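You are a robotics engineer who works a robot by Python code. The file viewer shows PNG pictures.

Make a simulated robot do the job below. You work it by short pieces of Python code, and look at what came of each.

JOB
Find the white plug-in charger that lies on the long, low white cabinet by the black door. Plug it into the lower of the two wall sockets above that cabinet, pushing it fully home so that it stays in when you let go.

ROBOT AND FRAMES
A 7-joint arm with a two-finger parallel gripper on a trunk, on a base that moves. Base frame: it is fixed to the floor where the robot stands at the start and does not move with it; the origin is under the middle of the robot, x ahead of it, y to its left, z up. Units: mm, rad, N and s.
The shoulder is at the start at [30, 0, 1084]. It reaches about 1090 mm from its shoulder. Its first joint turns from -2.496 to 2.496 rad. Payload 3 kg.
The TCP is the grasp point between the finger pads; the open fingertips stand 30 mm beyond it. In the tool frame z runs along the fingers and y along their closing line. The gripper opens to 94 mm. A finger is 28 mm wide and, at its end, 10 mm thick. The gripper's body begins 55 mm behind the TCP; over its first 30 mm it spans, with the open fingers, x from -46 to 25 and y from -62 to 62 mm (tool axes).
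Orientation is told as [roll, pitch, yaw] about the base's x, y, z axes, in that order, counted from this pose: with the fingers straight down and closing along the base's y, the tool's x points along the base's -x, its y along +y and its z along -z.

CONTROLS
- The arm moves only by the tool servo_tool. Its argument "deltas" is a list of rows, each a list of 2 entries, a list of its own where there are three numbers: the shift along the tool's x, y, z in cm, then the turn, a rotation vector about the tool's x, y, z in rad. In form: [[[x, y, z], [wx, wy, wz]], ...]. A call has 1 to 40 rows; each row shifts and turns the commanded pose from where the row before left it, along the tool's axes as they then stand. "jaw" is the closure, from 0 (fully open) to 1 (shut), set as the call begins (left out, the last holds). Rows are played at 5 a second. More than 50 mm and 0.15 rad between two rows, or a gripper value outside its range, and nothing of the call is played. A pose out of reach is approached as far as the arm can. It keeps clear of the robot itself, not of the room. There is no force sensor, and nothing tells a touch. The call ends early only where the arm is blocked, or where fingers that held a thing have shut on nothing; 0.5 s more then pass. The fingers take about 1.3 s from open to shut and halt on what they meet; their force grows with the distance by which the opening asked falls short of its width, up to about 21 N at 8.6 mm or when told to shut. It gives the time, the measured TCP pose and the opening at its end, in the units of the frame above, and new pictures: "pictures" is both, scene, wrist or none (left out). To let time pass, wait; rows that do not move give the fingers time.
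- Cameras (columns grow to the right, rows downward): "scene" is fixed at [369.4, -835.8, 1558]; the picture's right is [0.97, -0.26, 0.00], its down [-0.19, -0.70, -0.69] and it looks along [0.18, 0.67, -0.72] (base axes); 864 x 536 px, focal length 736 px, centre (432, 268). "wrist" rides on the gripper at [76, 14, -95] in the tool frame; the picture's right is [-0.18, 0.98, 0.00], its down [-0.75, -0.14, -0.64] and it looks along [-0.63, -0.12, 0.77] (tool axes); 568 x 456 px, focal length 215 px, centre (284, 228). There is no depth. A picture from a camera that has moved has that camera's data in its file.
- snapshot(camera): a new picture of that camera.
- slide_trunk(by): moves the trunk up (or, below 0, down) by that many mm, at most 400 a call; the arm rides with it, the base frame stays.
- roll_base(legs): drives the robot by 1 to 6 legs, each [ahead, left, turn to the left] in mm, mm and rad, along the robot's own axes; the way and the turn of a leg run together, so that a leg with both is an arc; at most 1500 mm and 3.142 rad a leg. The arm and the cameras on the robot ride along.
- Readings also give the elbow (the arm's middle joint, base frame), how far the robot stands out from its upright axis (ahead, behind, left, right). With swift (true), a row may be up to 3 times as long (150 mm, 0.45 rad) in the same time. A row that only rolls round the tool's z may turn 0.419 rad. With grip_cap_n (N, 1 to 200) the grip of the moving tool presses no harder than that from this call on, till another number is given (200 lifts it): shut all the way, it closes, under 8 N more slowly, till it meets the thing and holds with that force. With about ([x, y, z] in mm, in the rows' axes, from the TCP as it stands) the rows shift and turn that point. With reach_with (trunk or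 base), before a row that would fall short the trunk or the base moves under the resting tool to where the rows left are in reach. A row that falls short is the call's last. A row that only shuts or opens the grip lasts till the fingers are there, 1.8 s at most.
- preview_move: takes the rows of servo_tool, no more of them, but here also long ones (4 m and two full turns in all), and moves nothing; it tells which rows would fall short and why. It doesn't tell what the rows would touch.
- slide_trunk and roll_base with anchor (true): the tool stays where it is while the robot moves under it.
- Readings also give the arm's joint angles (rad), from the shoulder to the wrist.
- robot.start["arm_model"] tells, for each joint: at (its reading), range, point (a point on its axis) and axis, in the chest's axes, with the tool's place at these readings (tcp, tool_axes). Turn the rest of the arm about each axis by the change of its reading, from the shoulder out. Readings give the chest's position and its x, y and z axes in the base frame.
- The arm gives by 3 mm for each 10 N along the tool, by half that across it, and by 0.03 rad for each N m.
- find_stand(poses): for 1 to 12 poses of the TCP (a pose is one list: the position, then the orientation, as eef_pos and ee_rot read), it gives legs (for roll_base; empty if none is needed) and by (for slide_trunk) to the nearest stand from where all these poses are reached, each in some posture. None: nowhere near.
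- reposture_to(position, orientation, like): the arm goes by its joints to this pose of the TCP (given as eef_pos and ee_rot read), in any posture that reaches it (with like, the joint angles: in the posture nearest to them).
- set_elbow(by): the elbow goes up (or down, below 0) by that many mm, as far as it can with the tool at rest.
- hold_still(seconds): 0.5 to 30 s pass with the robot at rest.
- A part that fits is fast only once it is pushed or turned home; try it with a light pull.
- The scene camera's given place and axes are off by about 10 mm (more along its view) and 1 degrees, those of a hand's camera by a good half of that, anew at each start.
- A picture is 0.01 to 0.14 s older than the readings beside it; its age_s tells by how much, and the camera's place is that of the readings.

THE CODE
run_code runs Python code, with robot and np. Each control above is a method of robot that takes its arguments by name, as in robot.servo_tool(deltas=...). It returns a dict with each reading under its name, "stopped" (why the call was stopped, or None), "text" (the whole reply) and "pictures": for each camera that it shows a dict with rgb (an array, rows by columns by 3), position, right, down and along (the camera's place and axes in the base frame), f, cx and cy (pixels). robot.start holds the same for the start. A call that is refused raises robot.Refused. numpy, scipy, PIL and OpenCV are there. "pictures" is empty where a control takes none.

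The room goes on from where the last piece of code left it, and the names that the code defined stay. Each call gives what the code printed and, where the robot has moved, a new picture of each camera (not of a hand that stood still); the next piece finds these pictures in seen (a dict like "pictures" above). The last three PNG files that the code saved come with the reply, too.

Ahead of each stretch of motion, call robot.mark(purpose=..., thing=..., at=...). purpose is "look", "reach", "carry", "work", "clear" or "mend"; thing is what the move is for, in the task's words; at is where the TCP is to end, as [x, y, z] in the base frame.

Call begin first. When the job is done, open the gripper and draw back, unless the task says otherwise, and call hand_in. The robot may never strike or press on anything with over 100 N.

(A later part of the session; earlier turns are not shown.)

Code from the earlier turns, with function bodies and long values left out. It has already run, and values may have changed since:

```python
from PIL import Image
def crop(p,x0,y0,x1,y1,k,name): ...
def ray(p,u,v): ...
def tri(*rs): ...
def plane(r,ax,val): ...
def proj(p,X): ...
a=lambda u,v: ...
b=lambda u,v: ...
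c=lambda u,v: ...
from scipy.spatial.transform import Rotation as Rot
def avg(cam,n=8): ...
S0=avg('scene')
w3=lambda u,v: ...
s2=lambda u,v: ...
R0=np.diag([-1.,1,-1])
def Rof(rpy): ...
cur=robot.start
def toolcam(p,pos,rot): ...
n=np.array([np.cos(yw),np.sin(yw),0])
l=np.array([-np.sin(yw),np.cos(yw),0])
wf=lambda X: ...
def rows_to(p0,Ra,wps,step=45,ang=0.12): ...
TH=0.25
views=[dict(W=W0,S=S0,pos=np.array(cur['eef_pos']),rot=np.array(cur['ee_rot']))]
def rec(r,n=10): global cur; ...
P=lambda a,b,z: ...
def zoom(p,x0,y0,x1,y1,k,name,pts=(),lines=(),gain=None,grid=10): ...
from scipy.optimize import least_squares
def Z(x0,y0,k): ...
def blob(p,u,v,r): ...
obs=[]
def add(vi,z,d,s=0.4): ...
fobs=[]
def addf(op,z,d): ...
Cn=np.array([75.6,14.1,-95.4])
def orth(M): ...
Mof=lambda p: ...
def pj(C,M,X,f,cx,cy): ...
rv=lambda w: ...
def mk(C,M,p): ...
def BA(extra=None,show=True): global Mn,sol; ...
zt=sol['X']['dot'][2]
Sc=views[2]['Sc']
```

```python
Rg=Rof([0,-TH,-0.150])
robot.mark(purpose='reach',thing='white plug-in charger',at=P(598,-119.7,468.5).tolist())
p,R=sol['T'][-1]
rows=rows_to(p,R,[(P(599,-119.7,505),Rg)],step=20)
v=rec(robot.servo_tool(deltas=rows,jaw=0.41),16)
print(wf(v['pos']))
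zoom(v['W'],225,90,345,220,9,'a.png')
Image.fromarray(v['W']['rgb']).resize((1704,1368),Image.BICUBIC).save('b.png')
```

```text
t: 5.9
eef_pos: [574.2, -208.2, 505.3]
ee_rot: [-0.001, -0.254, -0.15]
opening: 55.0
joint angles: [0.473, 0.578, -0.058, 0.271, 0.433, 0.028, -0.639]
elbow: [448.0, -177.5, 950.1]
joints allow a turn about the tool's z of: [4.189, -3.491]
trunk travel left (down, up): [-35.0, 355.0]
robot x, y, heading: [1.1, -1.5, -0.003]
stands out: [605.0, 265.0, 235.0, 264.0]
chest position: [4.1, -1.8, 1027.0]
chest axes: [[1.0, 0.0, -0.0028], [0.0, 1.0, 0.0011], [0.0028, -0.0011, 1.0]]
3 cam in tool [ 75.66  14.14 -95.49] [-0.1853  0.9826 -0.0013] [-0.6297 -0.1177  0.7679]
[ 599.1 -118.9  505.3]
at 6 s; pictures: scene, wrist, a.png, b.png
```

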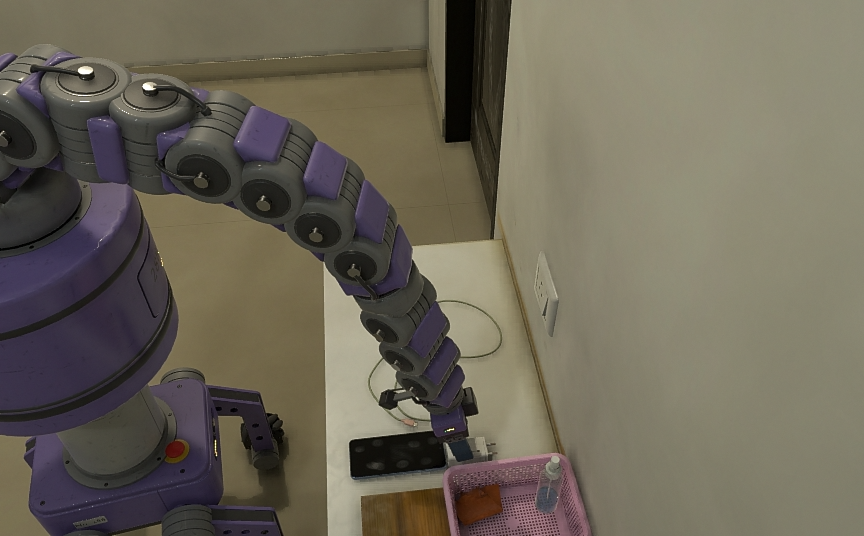

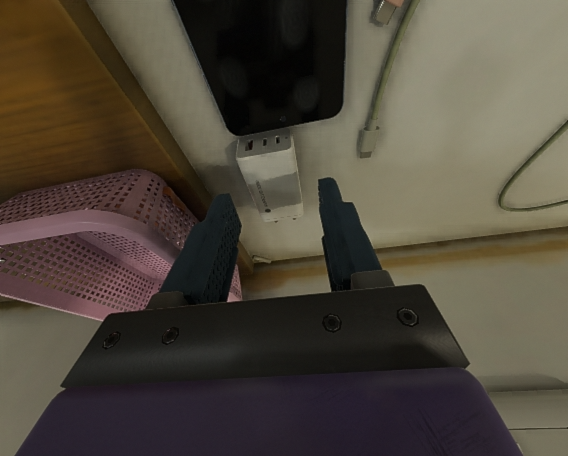

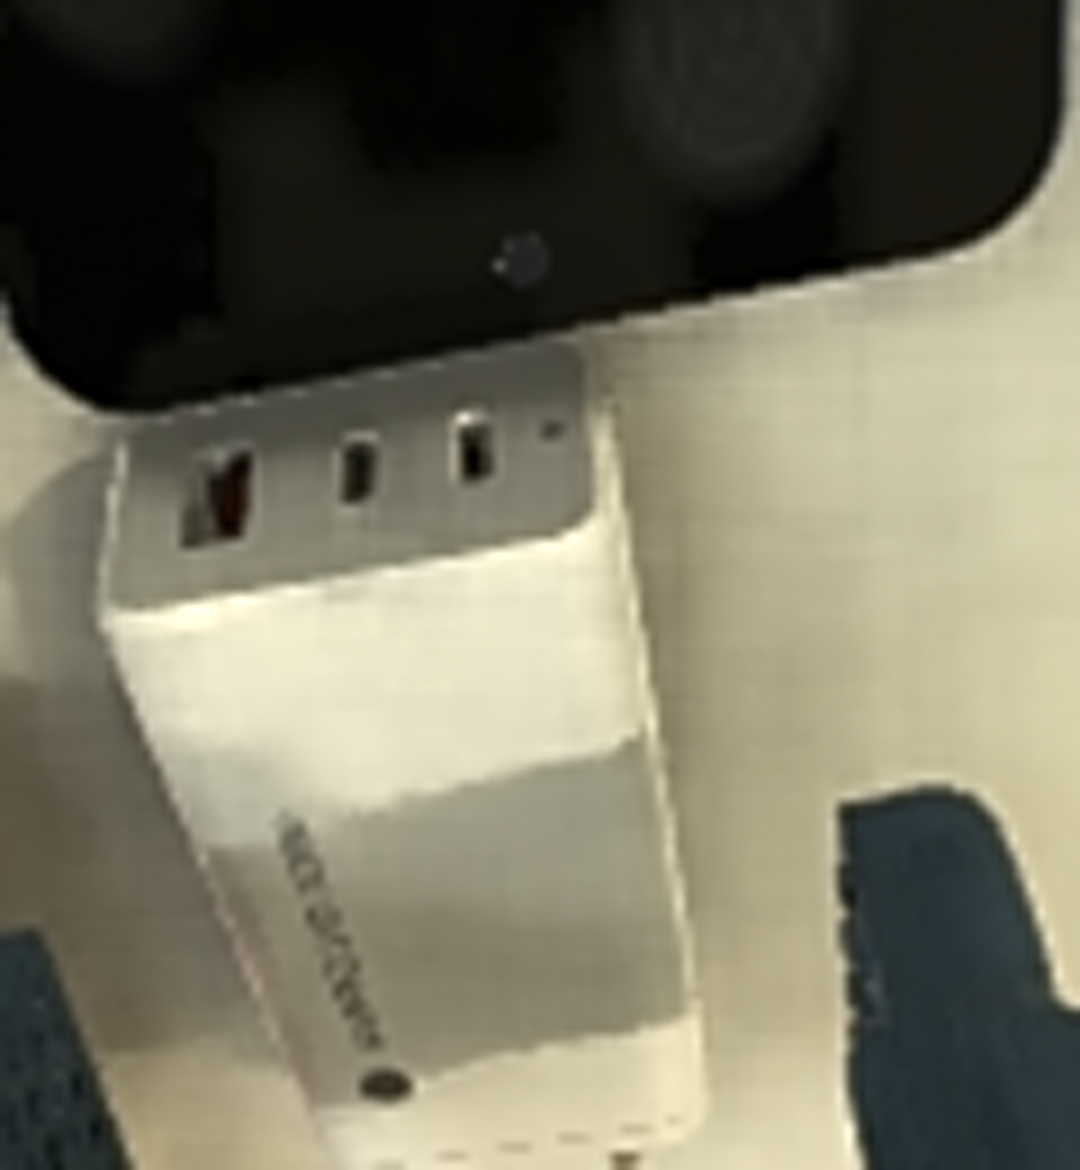

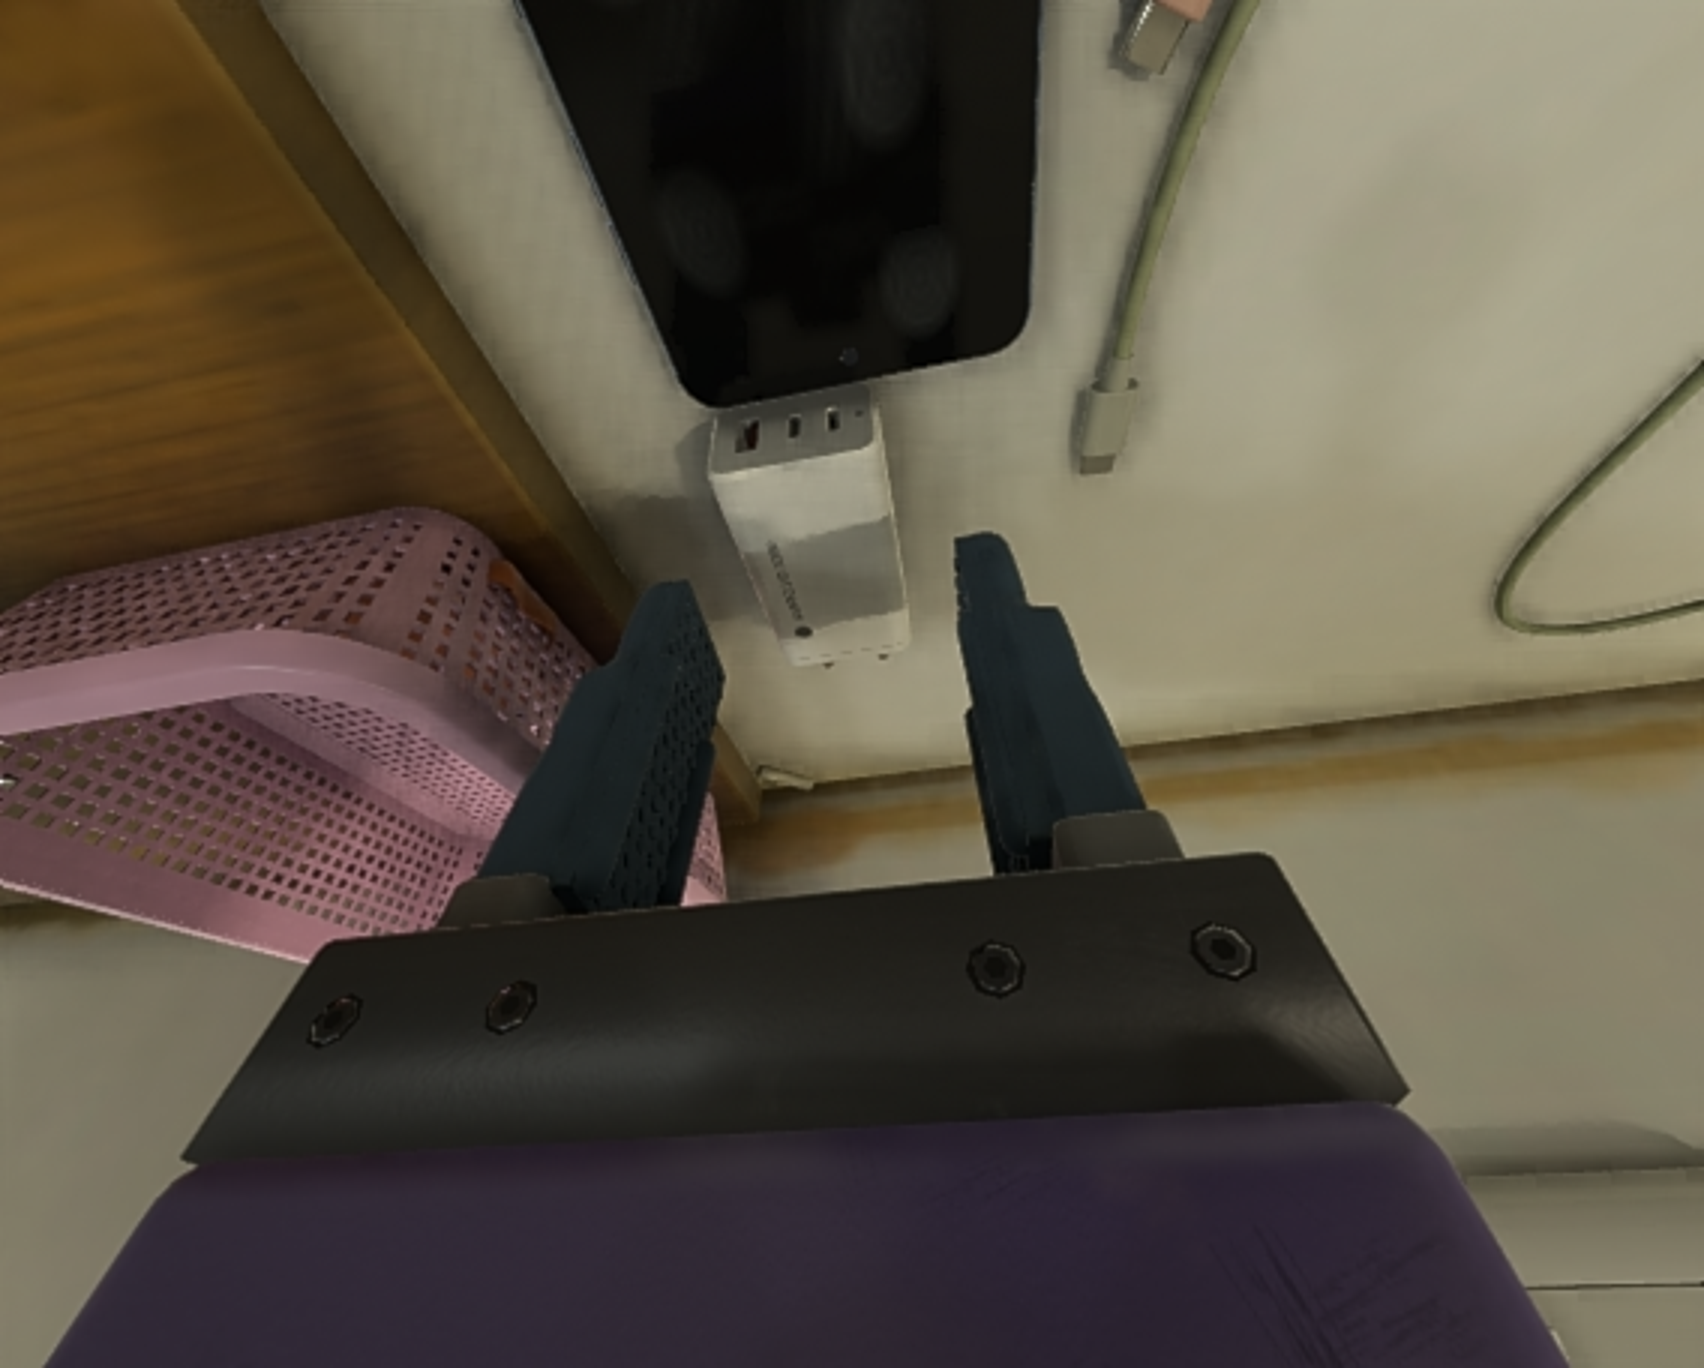

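```python
add(3,Z(225,90,9),dict(dot=(385,1085),phcam=(521,259),led=(552,430),uc1=(357,471),uc2=(474,449)),0.3)
add(2,Z(225,70,10),dict(led=(615,146),uc1=(433,187),uc2=(541,166)),0.4)
add(3,Z(0,0,3),dict(usb=(1096,473),pink=(1140,66)),0.8)
addf(55.0,Z(225,90,9),{('a',1):(838,804),('a',-1):(42,930)})
BA()
v=views[3]
zoom(v['W'],255,195,315,235,18,'a.png',pts=[proj(v['Wc'],sol['X'][k]) for k in('pinm','pinp')])
zt=sol['X']['dot'][2]
for q in [(100,622),(622,520),(325,1150),(706,1120)]: print(wf(plane(ray(v['Wc'],*Z(225,90,9)(*q)),2,zt-2)))
p,R=sol['T'][-1];print(wf(p))
print(robot.preview_move(deltas=rows_to(p,R,[(P(598,-119.7,468.5),Rg)],step=13))['text'])
```

```text
big 94.2 b 1 [-0.21 -1.49]
cost 23.674322095036104 mount [1.7 5.7 4.1] [ 0.0067  0.0023 -0.0077] sd [1.011  0.3763 1.5199 0.0016 0.0023 0.0023] scene [-5.451  2.562  1.523  0.017 -0.001 -0.001] wy -0.14920966905300223 0.009409860250972003
a [13.6  1.  28.7]
b [-13.4   0.9  28.1]
c [13.8 14.8 -1. ]
s1 [ 23.2  22.1 -65.1]
s2 [ 23.2  40.2 -65.1]
bott [ 724.8 -233.   591.7]
c1 [762.3  90.8 611.9]
c2 [762.3  90.8 669.7]
cab [767.5 402.7 435.4]
dot [ 631.2 -130.4  460.1]
he [762.5  63.6 650.6]
hm [762.5  54.7 631.2]
hp [762.4  72.5 631.2]
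led [ 579.9 -105.9  445.3]
mark [775.8 322.9 563.6]
phcam [ 569.5 -106.1  441. ]
pink [535.8 -51.6 433.7]
pinm [ 665.  -130.1  447.3]
pinp [ 665.  -112.2  447.2]
sp [762.4  72.5 640.1]
stick [ 765.9 -159.1  436.7]
uc1 [ 579.4 -120.2  446.9]
uc2 [ 580.  -111.7  445.7]
usb [614.  -49.1 435.3]
[ 580.3 -138.9  458.1]
[ 579.6 -101.6  458.1]
[ 641.4 -138.8  458.1]
[ 644.9 -102.3  458.1]
[ 599.1 -118.2  505.4]
every row is in reach
at 6 s; pictures: scene, wrist, a.png
```

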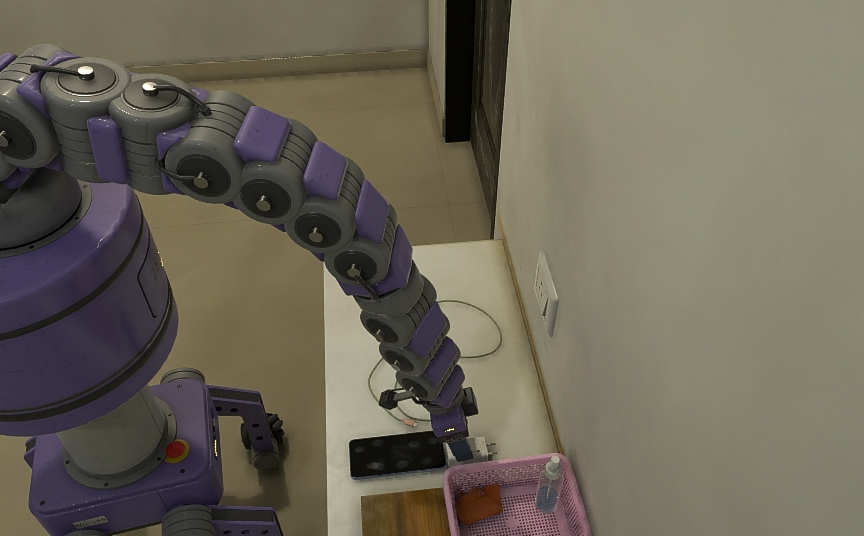

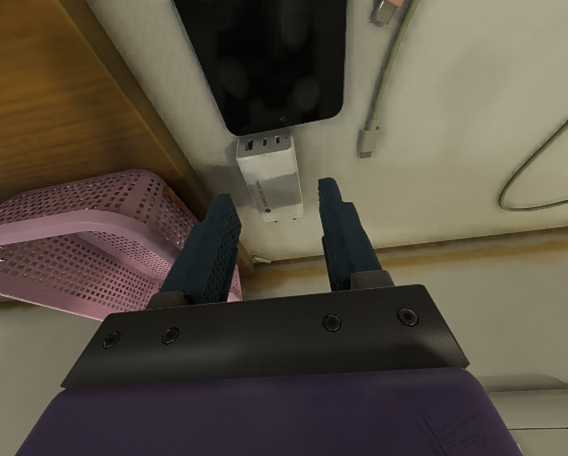

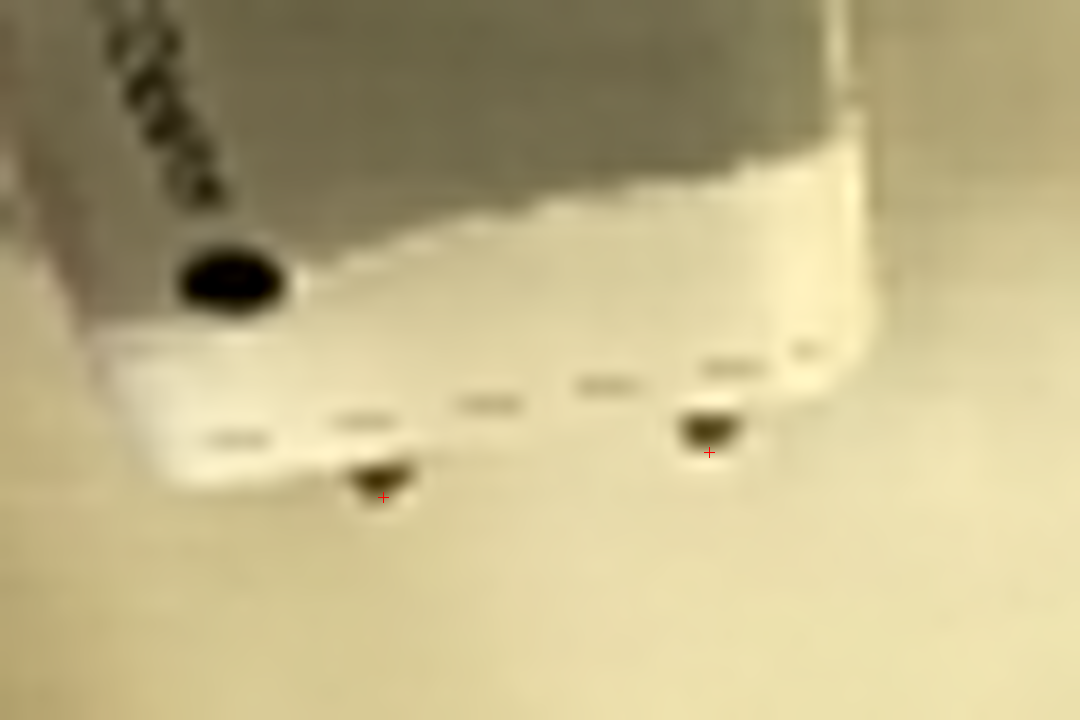

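```python
add(3,Z(255,195,18),dict(pinm=(381,500),pinp=(708,450)),0.3)
robot.mark(purpose='reach',thing='white plug-in charger',at=P(598,-120.5,467.5).tolist())
v=rec(robot.servo_tool(deltas=rows_to(p,R,[(P(598,-120.3,467.5),Rg)],step=13)),16);print(wf(v['pos']))
zoom(v['W'],205,150,345,290,8,'a.png')
if cur['stopped'] is None and np.abs(wf(v['pos'])-[598,-120.5,467.5]).max()<3:
    v=rec(robot.servo_tool(deltas=[[[0,0,0],[0,0,0]]],jaw=1),16);print(wf(v['pos']))
    zoom(v['W'],205,150,345,290,8,'b.png')
```

```text
t: 6.9
eef_pos: [570.5, -209.2, 467.4]
ee_rot: [-0.007, -0.248, -0.148]
opening: 55.0
joint angles: [0.415, 0.62, -0.014, 0.234, 0.403, 0.038, -0.634]
elbow: [440.9, -172.5, 910.7]
joints allow a turn about the tool's z of: [4.014, -3.316]
trunk travel left (down, up): [-35.0, 355.0]
robot x, y, heading: [1.1, -1.5, -0.003]
stands out: [603.0, 265.0, 235.0, 265.0]
chest position: [4.0, -1.6, 1027.0]
chest axes: [[1.0, 0.0, -0.0027], [0.0, 1.0, 0.001], [0.0027, -0.001, 1.0]]
4 cam in tool [ 73.9   13.77 -95.56] [-0.1845  0.9828 -0.0002] [-0.63   -0.1181  0.7675]
[ 595.6 -120.4  467.4]
t: 7.6
eef_pos: [570.1, -209.7, 466.9]
ee_rot: [-0.005, -0.246, -0.149]
opening: 37.8
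joint angles: [0.412, 0.62, -0.01, 0.23, 0.401, 0.042, -0.634]
elbow: [440.0, -173.4, 908.7]
joints allow a turn about the tool's z of: [4.014, -3.316]
trunk travel left (down, up): [-35.0, 355.0]
robot x, y, heading: [1.1, -1.5, -0.003]
stands out: [604.0, 265.0, 235.0, 266.0]
chest position: [4.1, -1.7, 1027.0]
chest axes: [[1.0, 0.0, -0.0029], [0.0, 1.0, 0.0011], [0.0029, -0.0011, 1.0]]
5 cam in tool [ 74.    13.63 -96.49] [-0.1846  0.9828 -0.001 ] [-0.6304 -0.1176  0.7673]
[ 595.3 -121.   466.9]
at 8 s; pictures: scene, wrist, a.png, b.png
```

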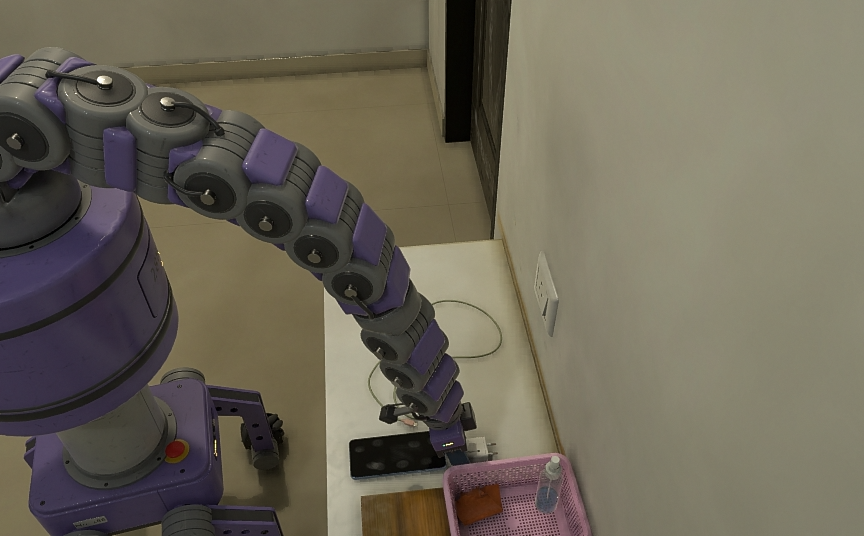

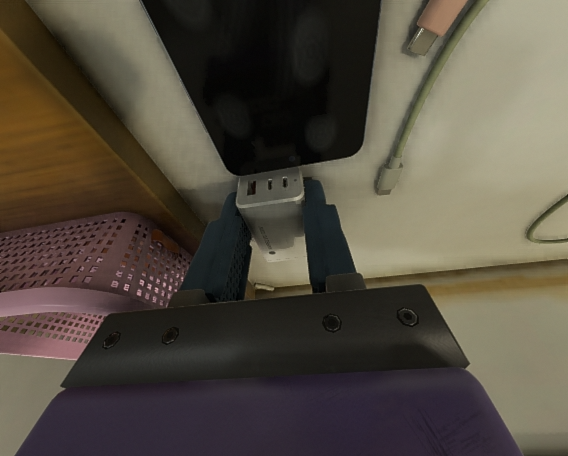

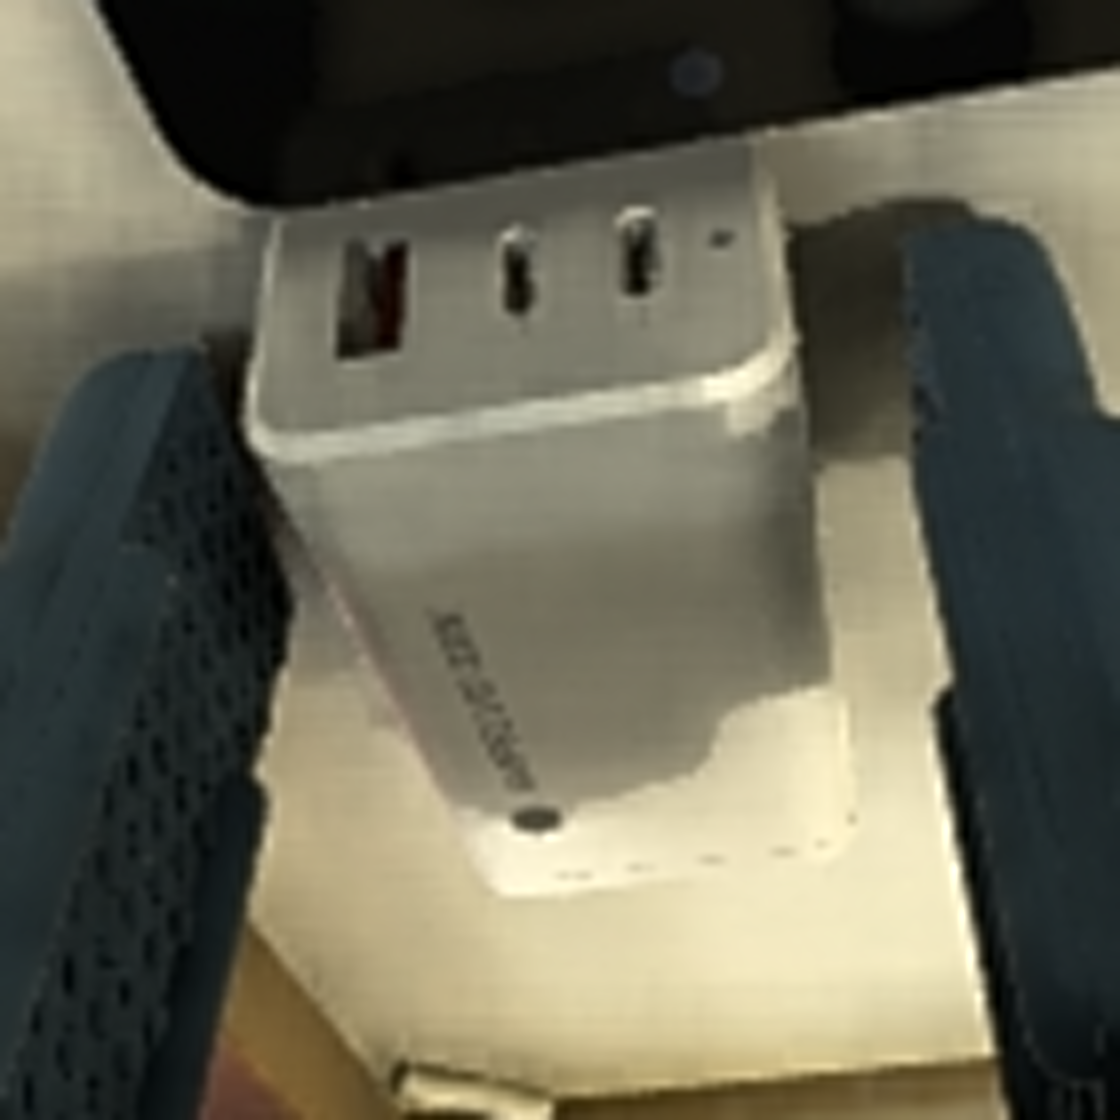

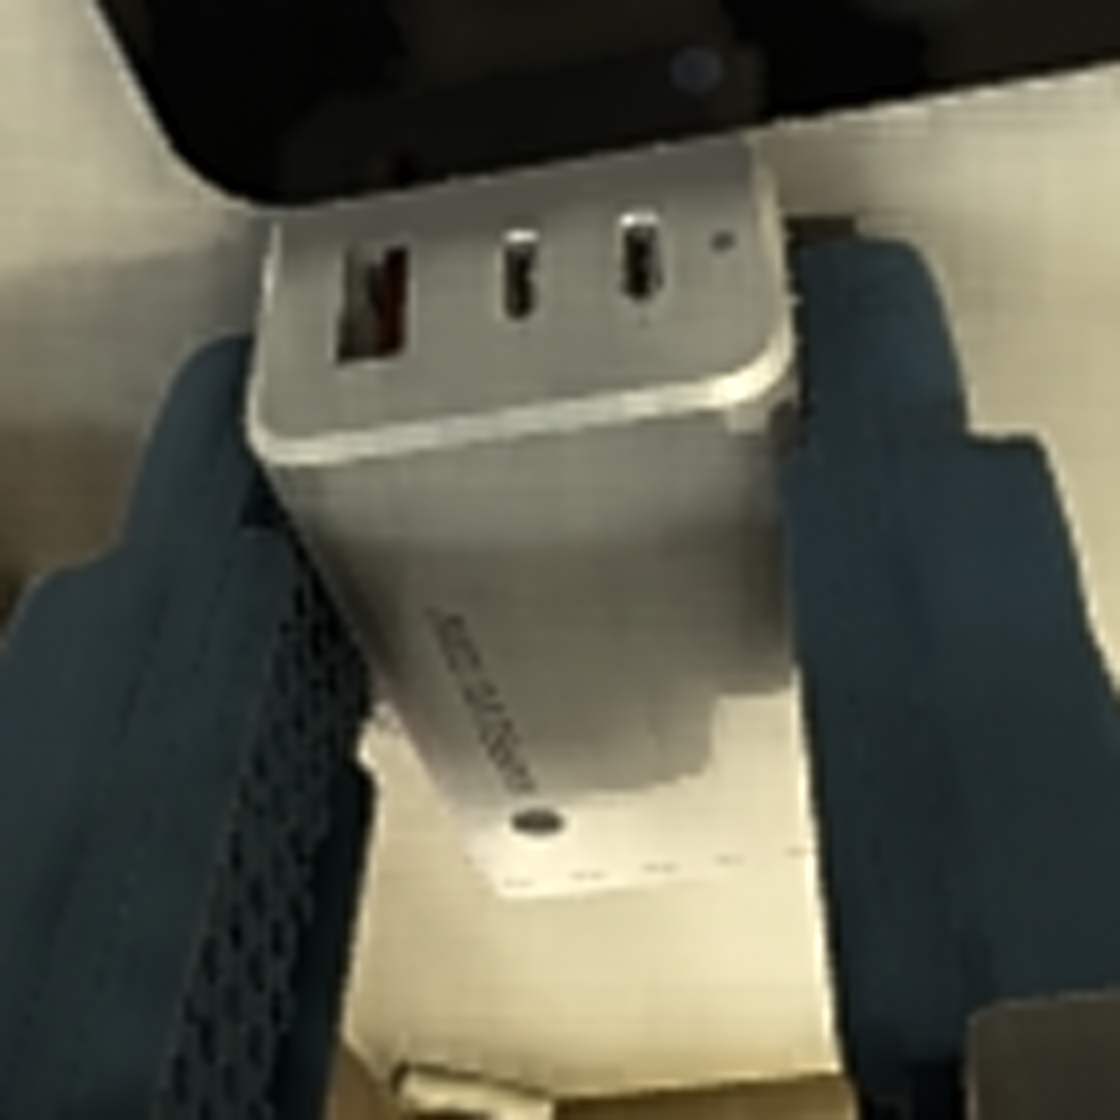

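```python
z8=Z(205,150,8)
add(4,z8,dict(dot=(536,819),phcam=(696,74),led=(722,238),uc1=(517,273),uc2=(637,253)),0.3)
add(5,z8,dict(phcam=(696,70)),0.3)
addf(37.8,z8,{('c',1):(1042,436),('c',-1):(42,577)})
BA()
X=sol['X'];p4,R4=sol['T'][4]
tipw=(X['pinm']+X['pinp'])/2+[0,0,-1.0]
tipT=R4.T@(tipw-p4);print('tip in tool',tipT,wf(p4))
yaw_ch=-0.150
Rins=rv([0,0,sol['wy']-yaw_ch])@Rof([0,-0.248,-0.149])
hole=(X['hm']+X['hp'])/2
tgt=hole-25*n-Rins@tipT;print(wf(tgt))
p,R=sol['T'][5]
# one flowing curve: straight up first, then over to the socket
c1=p+[0,0,150]+3*n;c2=tgt-45*n-70*l
ts=np.array([0.02,.06,.12,.2,.29,.38,.47,.56,.65,.74,.82,.89,.95,.985,1])
wps=[((1-t)**3*p+3*(1-t)**2*t*c1+3*(1-t)*t*t*c2+t**3*tgt,R@rv(t*Rot.from_matrix(R.T@Rins).as_rotvec())) for t in ts]
print(np.array([wf(w[0]) for w in wps]))
rows=rows_to(p,R,wps)
pv=robot.preview_move(deltas=rows)['text'];print(pv)
if pv.startswith('every'):
    robot.mark(purpose='carry',thing='white plug-in charger',at=tgt.tolist())
    v=rec(robot.servo_tool(deltas=rows),20);print(wf(v['pos']))
    zoom(v['W'],205,160,345,310,8,'a.png')
    zoom(v['S'],470,240,570,345,10,'b.png')
    Image.fromarray(v['W']['rgb']).resize((1704,1368),Image.BICUBIC).save('c.png')
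```

```text
big 94.2 b 1 [-0.09 -1.46]
  big 65.9 c -1 [ 0.5  -0.93]
  big 37.8 c -1 [-1.25  0.49]
cost 29.46150791049633 mount [1.4 5.3 4.6] [ 0.0063  0.0021 -0.0089] sd [0.9736 0.3431 1.4611 0.0014 0.0022 0.0022] scene [-5.062  1.906  1.338  0.017 -0.001  0.   ] wy -0.14911951948427687 0.009415356750067461
a [13.6  0.7 28.5]
b [-13.4   0.7  28.1]
c [13.7 14.5 -0.7]
s1 [ 23.6  21.8 -64.8]
s2 [ 23.6  39.7 -64.8]
bott [ 725.4 -233.   591. ]
c1 [762.5  90.9 611.5]
c2 [762.5  90.9 669.3]
cab [767.3 402.9 435.2]
dot [ 631.8 -130.4  459.3]
he [762.7  63.7 650.1]
hm [762.7  54.8 630.7]
hp [762.7  72.6 630.7]
led [ 580.2 -106.   444.8]
mark [775.7 323.  563.4]
phcam [ 570.  -106.2  440.1]
pink [536.1 -51.6 432.7]
pinm [ 665.5 -130.1  446.7]
pinp [ 665.5 -112.2  446.4]
sp [762.7  72.6 639.7]
stick [ 766.5 -159.   436.1]
uc1 [ 580.2 -120.5  445.3]
uc2 [ 580.6 -111.9  444.6]
usb [614.4 -49.1 434.5]
tip in tool [-61.69428207  -0.39261516  38.35362221] [ 596.3 -120.8  467.6]
[668.5  63.8 652.8]
[[ 596.5 -120.9  476.7]
 [ 597.  -119.8  493.6]
 [ 598.3 -116.3  517. ]
 [ 600.6 -108.5  544.7]
 [ 604.2  -95.9  571.3]
 [ 608.9  -80.   593.4]
 [ 614.5  -61.5  611.4]
 [ 621.2  -41.   625.7]
 [ 628.9  -19.3  636.5]
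 [ 637.6    3.   644.3]
 [ 646.2   22.6  648.9]
 [ 654.4   39.3  651.4]
 [ 661.9   53.   652.5]
 [ 666.5   60.7  652.7]
 [ 668.5   63.8  652.8]]
every row is in reach
t: 11.6
eef_pos: [670.3, -37.3, 652.3]
ee_rot: [0.003, -0.252, -0.152]
opening: 37.8
joint angles: [0.223, 0.471, -0.143, 0.288, -0.028, 0.106, 0.243]
elbow: [494.7, -30.9, 1075.0]
joints allow a turn about the tool's z of: [3.316, -3.491]
trunk travel left (down, up): [-35.0, 355.0]
robot x, y, heading: [1.1, -1.5, -0.003]
stands out: [701.0, 265.0, 235.0, 235.0]
chest position: [3.4, 0.3, 1027.3]
chest axes: [[1.0, 0.0, -0.0032], [0.0, 1.0, -0.0001], [0.0032, 0.0001, 1.0]]
6 cam in tool [ 76.16  12.95 -95.78] [-0.1835  0.9831  0.0002] [-0.6324 -0.1182  0.7656]
[668.2  64.6 652.3]
at 12 s; pictures: scene, wrist, a.png, b.png, c.png
```

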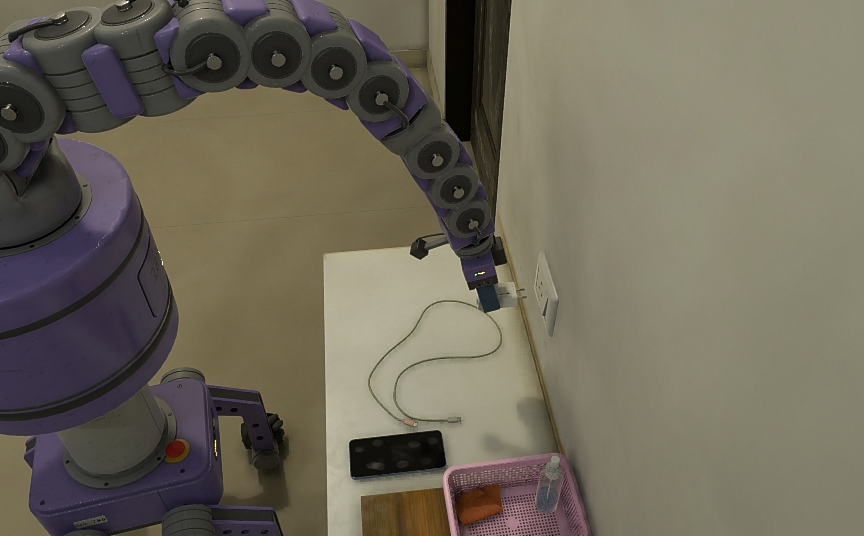

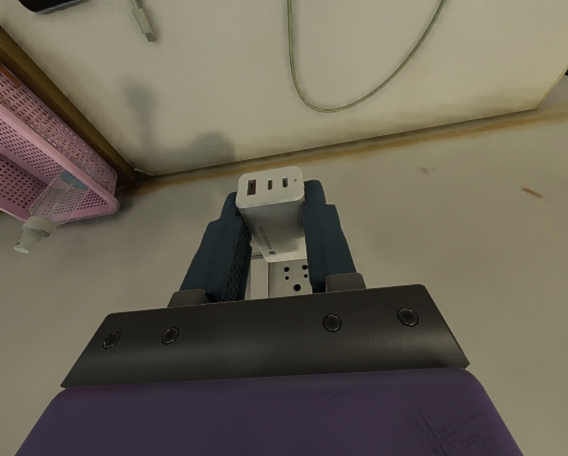

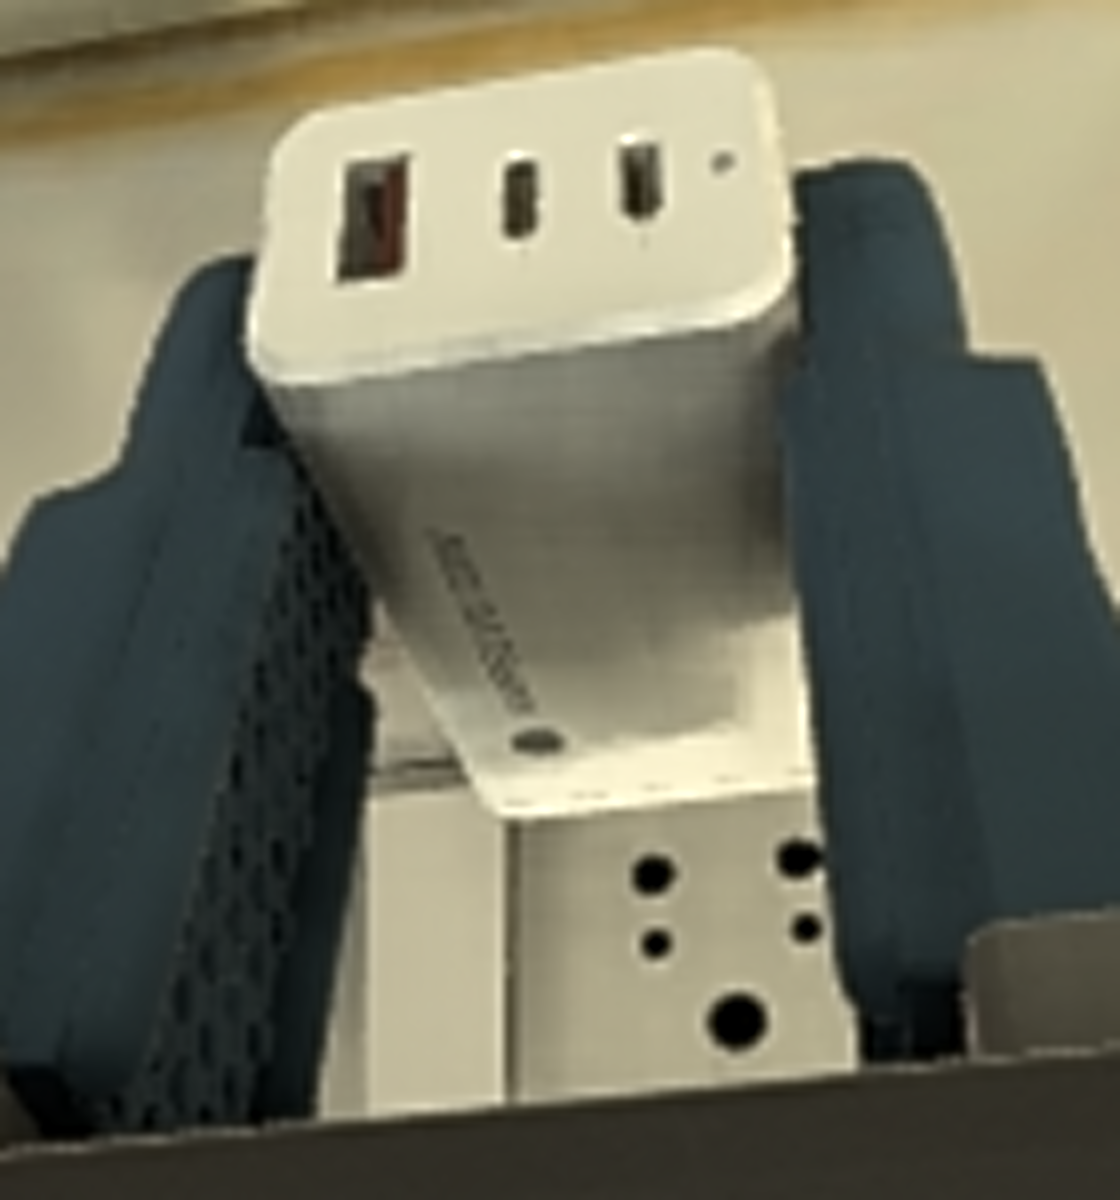

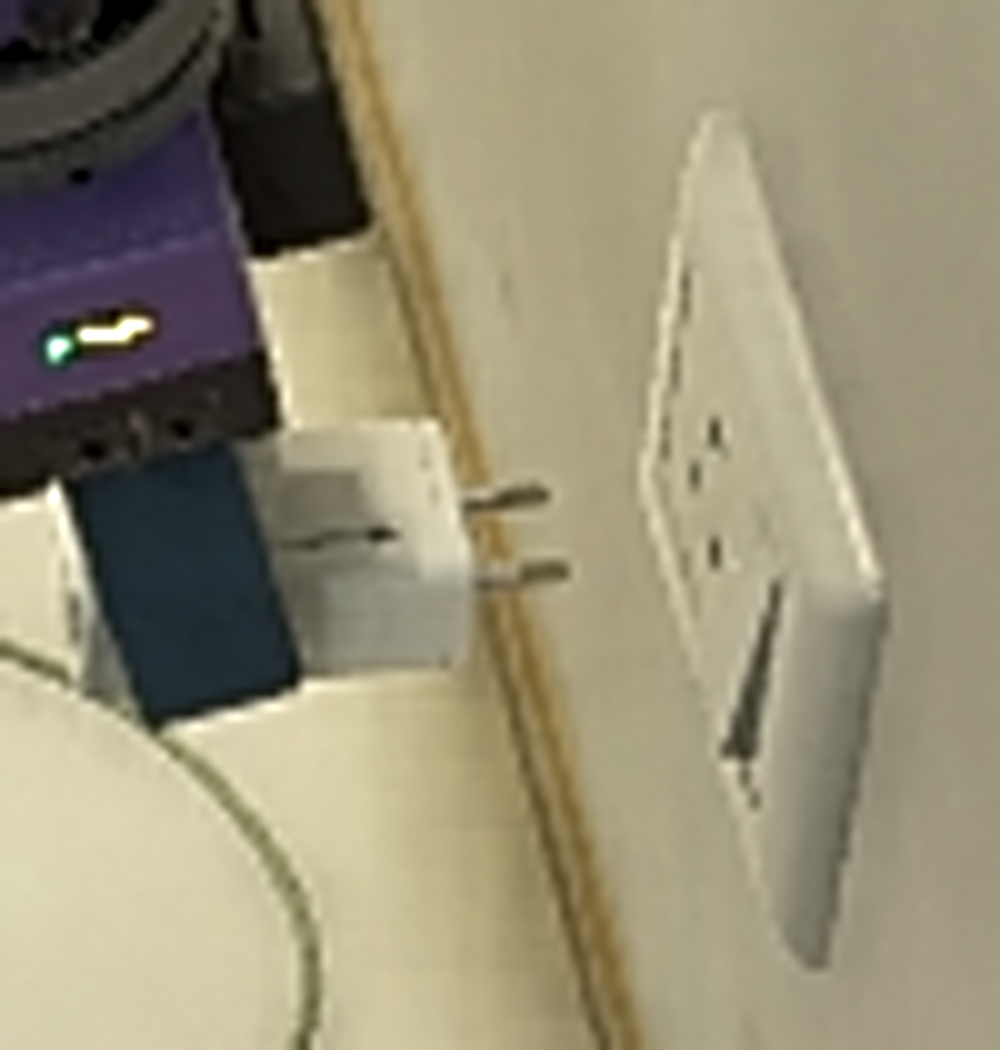

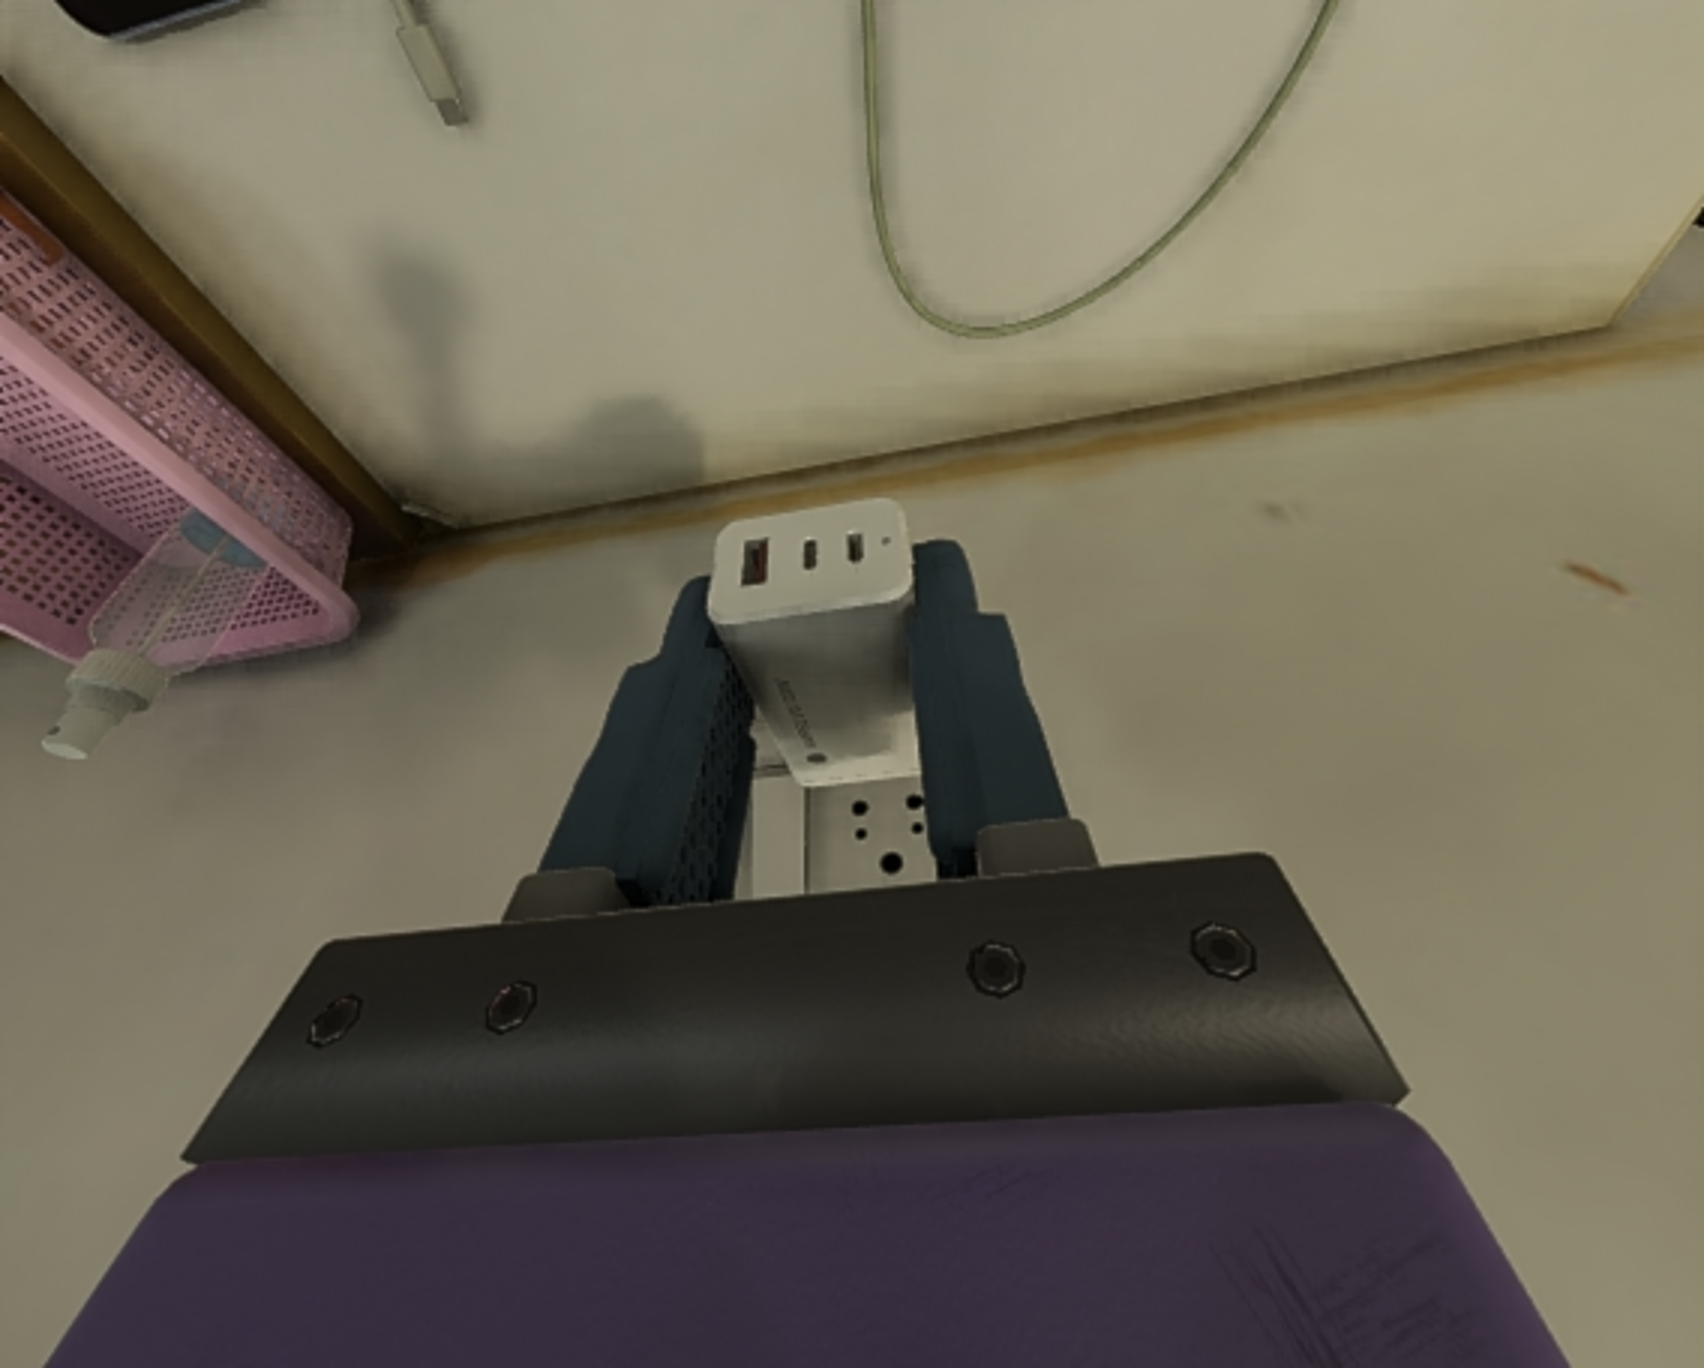

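```python
z8b=Z(205,160,8);I=lambda u,v:(u,v)
W=views[6]['W']
d6=dict(hm=blob(W,*z8b(653,874),4),sm=blob(W,*z8b(656,943),3.2),he=blob(W,*z8b(737,1021),5.2),sp=blob(W,*z8b(805,927),2.7),hp=z8b(798,858.5));print(d6)
add(6,I,d6,0.15)
add(6,Z(0,0,3),dict(usb=(456,124),cab=(1610,326),mark=(1596,579),bott=(65,749),stick=(459,522)),0.9)
# better centroids in view 2
for i,o in enumerate(obs):
    if o[0]==2 and o[1] in('hp','hm','sp','sm','he'):
        q=blob(views[2]['W'],*o[2],dict(hp=7,hm=7,sp=5.5,sm=5.5,he=9)[o[1]]);print(o[1],np.subtract(q,o[2]).round(2));obs[i]=(2,o[1],q,0.15)
    if o[1]=='dot' and o[0] in(2,3):
        q=blob(views[o[0]]['W'],*o[2],3.6);print('dot',np.subtract(q,o[2]).round(2));obs[i]=(o[0],'dot',o[2],0.2)
def extra(X,nn,ll):
    return [(X['pinm'][2]-X['pinp'][2])/.05,(X['sp'][2]-X['sm'][2])/.05,(X['cab']-X['stick'])@nn/3,(X['led'][2]-X['uc1'][2])/.4,(X['led'][2]-X['uc2'][2])/.4,
            (np.linalg.norm(X['pinm']-X['pinp'])-np.linalg.norm(X['hm']-X['hp']))/.05]
BA(extra)
X=sol['X'];p4,R4=sol['T'][4];p6,R6=sol['T'][6]
sh=sol['Mt']@np.array([.15,.25,0])
inT=lambda Xw:R4.T@(Xw-p4)+sh
for k in('pinm','pinp','dot','led'): print(k,wf(p6+R6@inT(X[k])))
print(Rot.from_matrix(R4@R0).as_euler('xyz'),Rot.from_matrix(R6@R0).as_euler('xyz'))
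Sc=views[6]['Sc']
pts=[proj(Sc,p6+R6@inT(X[k]+[0,0,dz])) for k,dz in(('pinm',-1.2),('pinp',-1.2),('dot',0))]+[proj(Sc,X[k]) for k in('hm','hp','he','sm','sp')]
zoom(Sc,495,270,555,315,22,'a.png',pts=pts)
# back edge of the cabinet
for i,qs in ((6,[(500,520),(800,467),(1200,397),(1590,329)]),(2,[(830,678),(1200,625),(1700,556)]),(1,[(830,514),(1000,511),(1590,498)])):
    e=np.array([plane(ray(views[i]['Wc'],q[0]/3,q[1]/3),2,431) for q in qs]);print(i,[wf(x) for x in e],-np.arctan(np.polyfit(e[:,1],e[:,0],1)[0]))
# rear face height
WTc=mk(sol['Ct'],sol['Mt'],W)
for q in [(520,78),(520,345),(520,362)]:
    o,d=ray(views[4]['Wc'],*(np.array(z8b(*q))-[.2,.38]));print('rear',wf(o+d*((X['led']-o)@n)/(d@n)))
for q in [(520,818),(800,786)]: print('front',wf(plane(ray(views[4]['Wc'],*(np.array(z8b(*q))-[.2,.38])),2,X['dot'][2])))
```

```text
{'hm': (286.65335104268644, 269.40994721849887), 'sm': (287.03613263969993, 277.9995930211983), 'he': (297.19219684421296, 287.7578911306684), 'sp': (305.8373087113502, 276.0494113682019), 'hp': (304.75, 267.3125)}
dot [0.05 0.17]
hp [-0.01  0.07]
hm [-0.03  0.1 ]
sp [ 0. -0.]
sm [0.05 0.16]
he [-0.01  0.12]
dot [-0.03 -0.1 ]
  big 94.2 b 1 [-0.11 -1.35]
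  big 65.9 c -1 [ 0.48 -1.02]
  big 37.8 c -1 [-1.25  0.42]
cost 34.970173721798986 mount [2.  5.1 4.3] [ 0.0054  0.002  -0.0104] sd [0.9569 0.2942 1.4449 0.0012 0.002  0.0019] scene [-5.395 -1.022  2.271  0.019 -0.001  0.001] wy -0.14963196994390862 0.0054372119311509705
a [14.   0.8 28.4]
b [-13.3   0.8  28.2]
c [14.2 14.5 -1. ]
s1 [ 24.2  21.7 -65.2]
s2 [ 24.2  39.5 -65.2]
bott [ 725.3 -232.9  590.5]
c1 [762.3  91.9 611.5]
c2 [762.3  91.9 669.4]
cab [765.7 402.6 437.7]
dot [ 631.4 -130.2  459.3]
he [762.5  64.6 650.3]
hm [762.6  55.7 630.9]
hp [762.5  73.6 630.9]
led [ 579.6 -105.8  445.1]
mark [770.8 314.7 571.7]
phcam [ 569.4 -106.   440.2]
pink [535.5 -51.4 432.7]
pinm [ 665.2 -129.8  446.6]
pinp [ 665.  -111.9  446.6]
sm [762.6  55.6 639.8]
sp [762.5  73.6 639.8]
stick [ 766.7 -158.5  435. ]
uc1 [ 579.9 -120.4  445.2]
uc2 [ 579.9 -111.8  445. ]
usb [613.7 -48.9 434.8]
pinm [737.2  54.5 631.9]
pinp [737.   72.4 632.1]
dot [703.3  54.  644.4]
led [651.6  78.6 630.1]
[-0.00675326 -0.24762552 -0.14796258] [ 0.00227567 -0.25309816 -0.15140917]
6 [array([ 771.3, -138.2,  431. ]), array([770.7,  32.2, 431. ]), array([770.5, 232. , 431. ]), array([770.5, 402.4, 431. ])] -0.1504912619896429
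2 [array([ 773.9, -153.6,  431. ]), array([772.1,  28.7, 431. ]), array([771.9, 239.5, 431. ])] -0.1471532669136746
1 [array([ 770.2, -146.4,  431. ]), array([770.5, -21.7, 431. ]), array([769.3, 401.2, 431. ])] -0.15005395411501543
rear [ 579.6 -120.4  432.7]
rear [ 579.6 -120.1  459.7]
rear [ 579.6 -120.1  461.2]
front [ 645.5 -135.   459.3]
front [ 645.1 -107.7  459.3]
at 12 s; pictures: a.png
```

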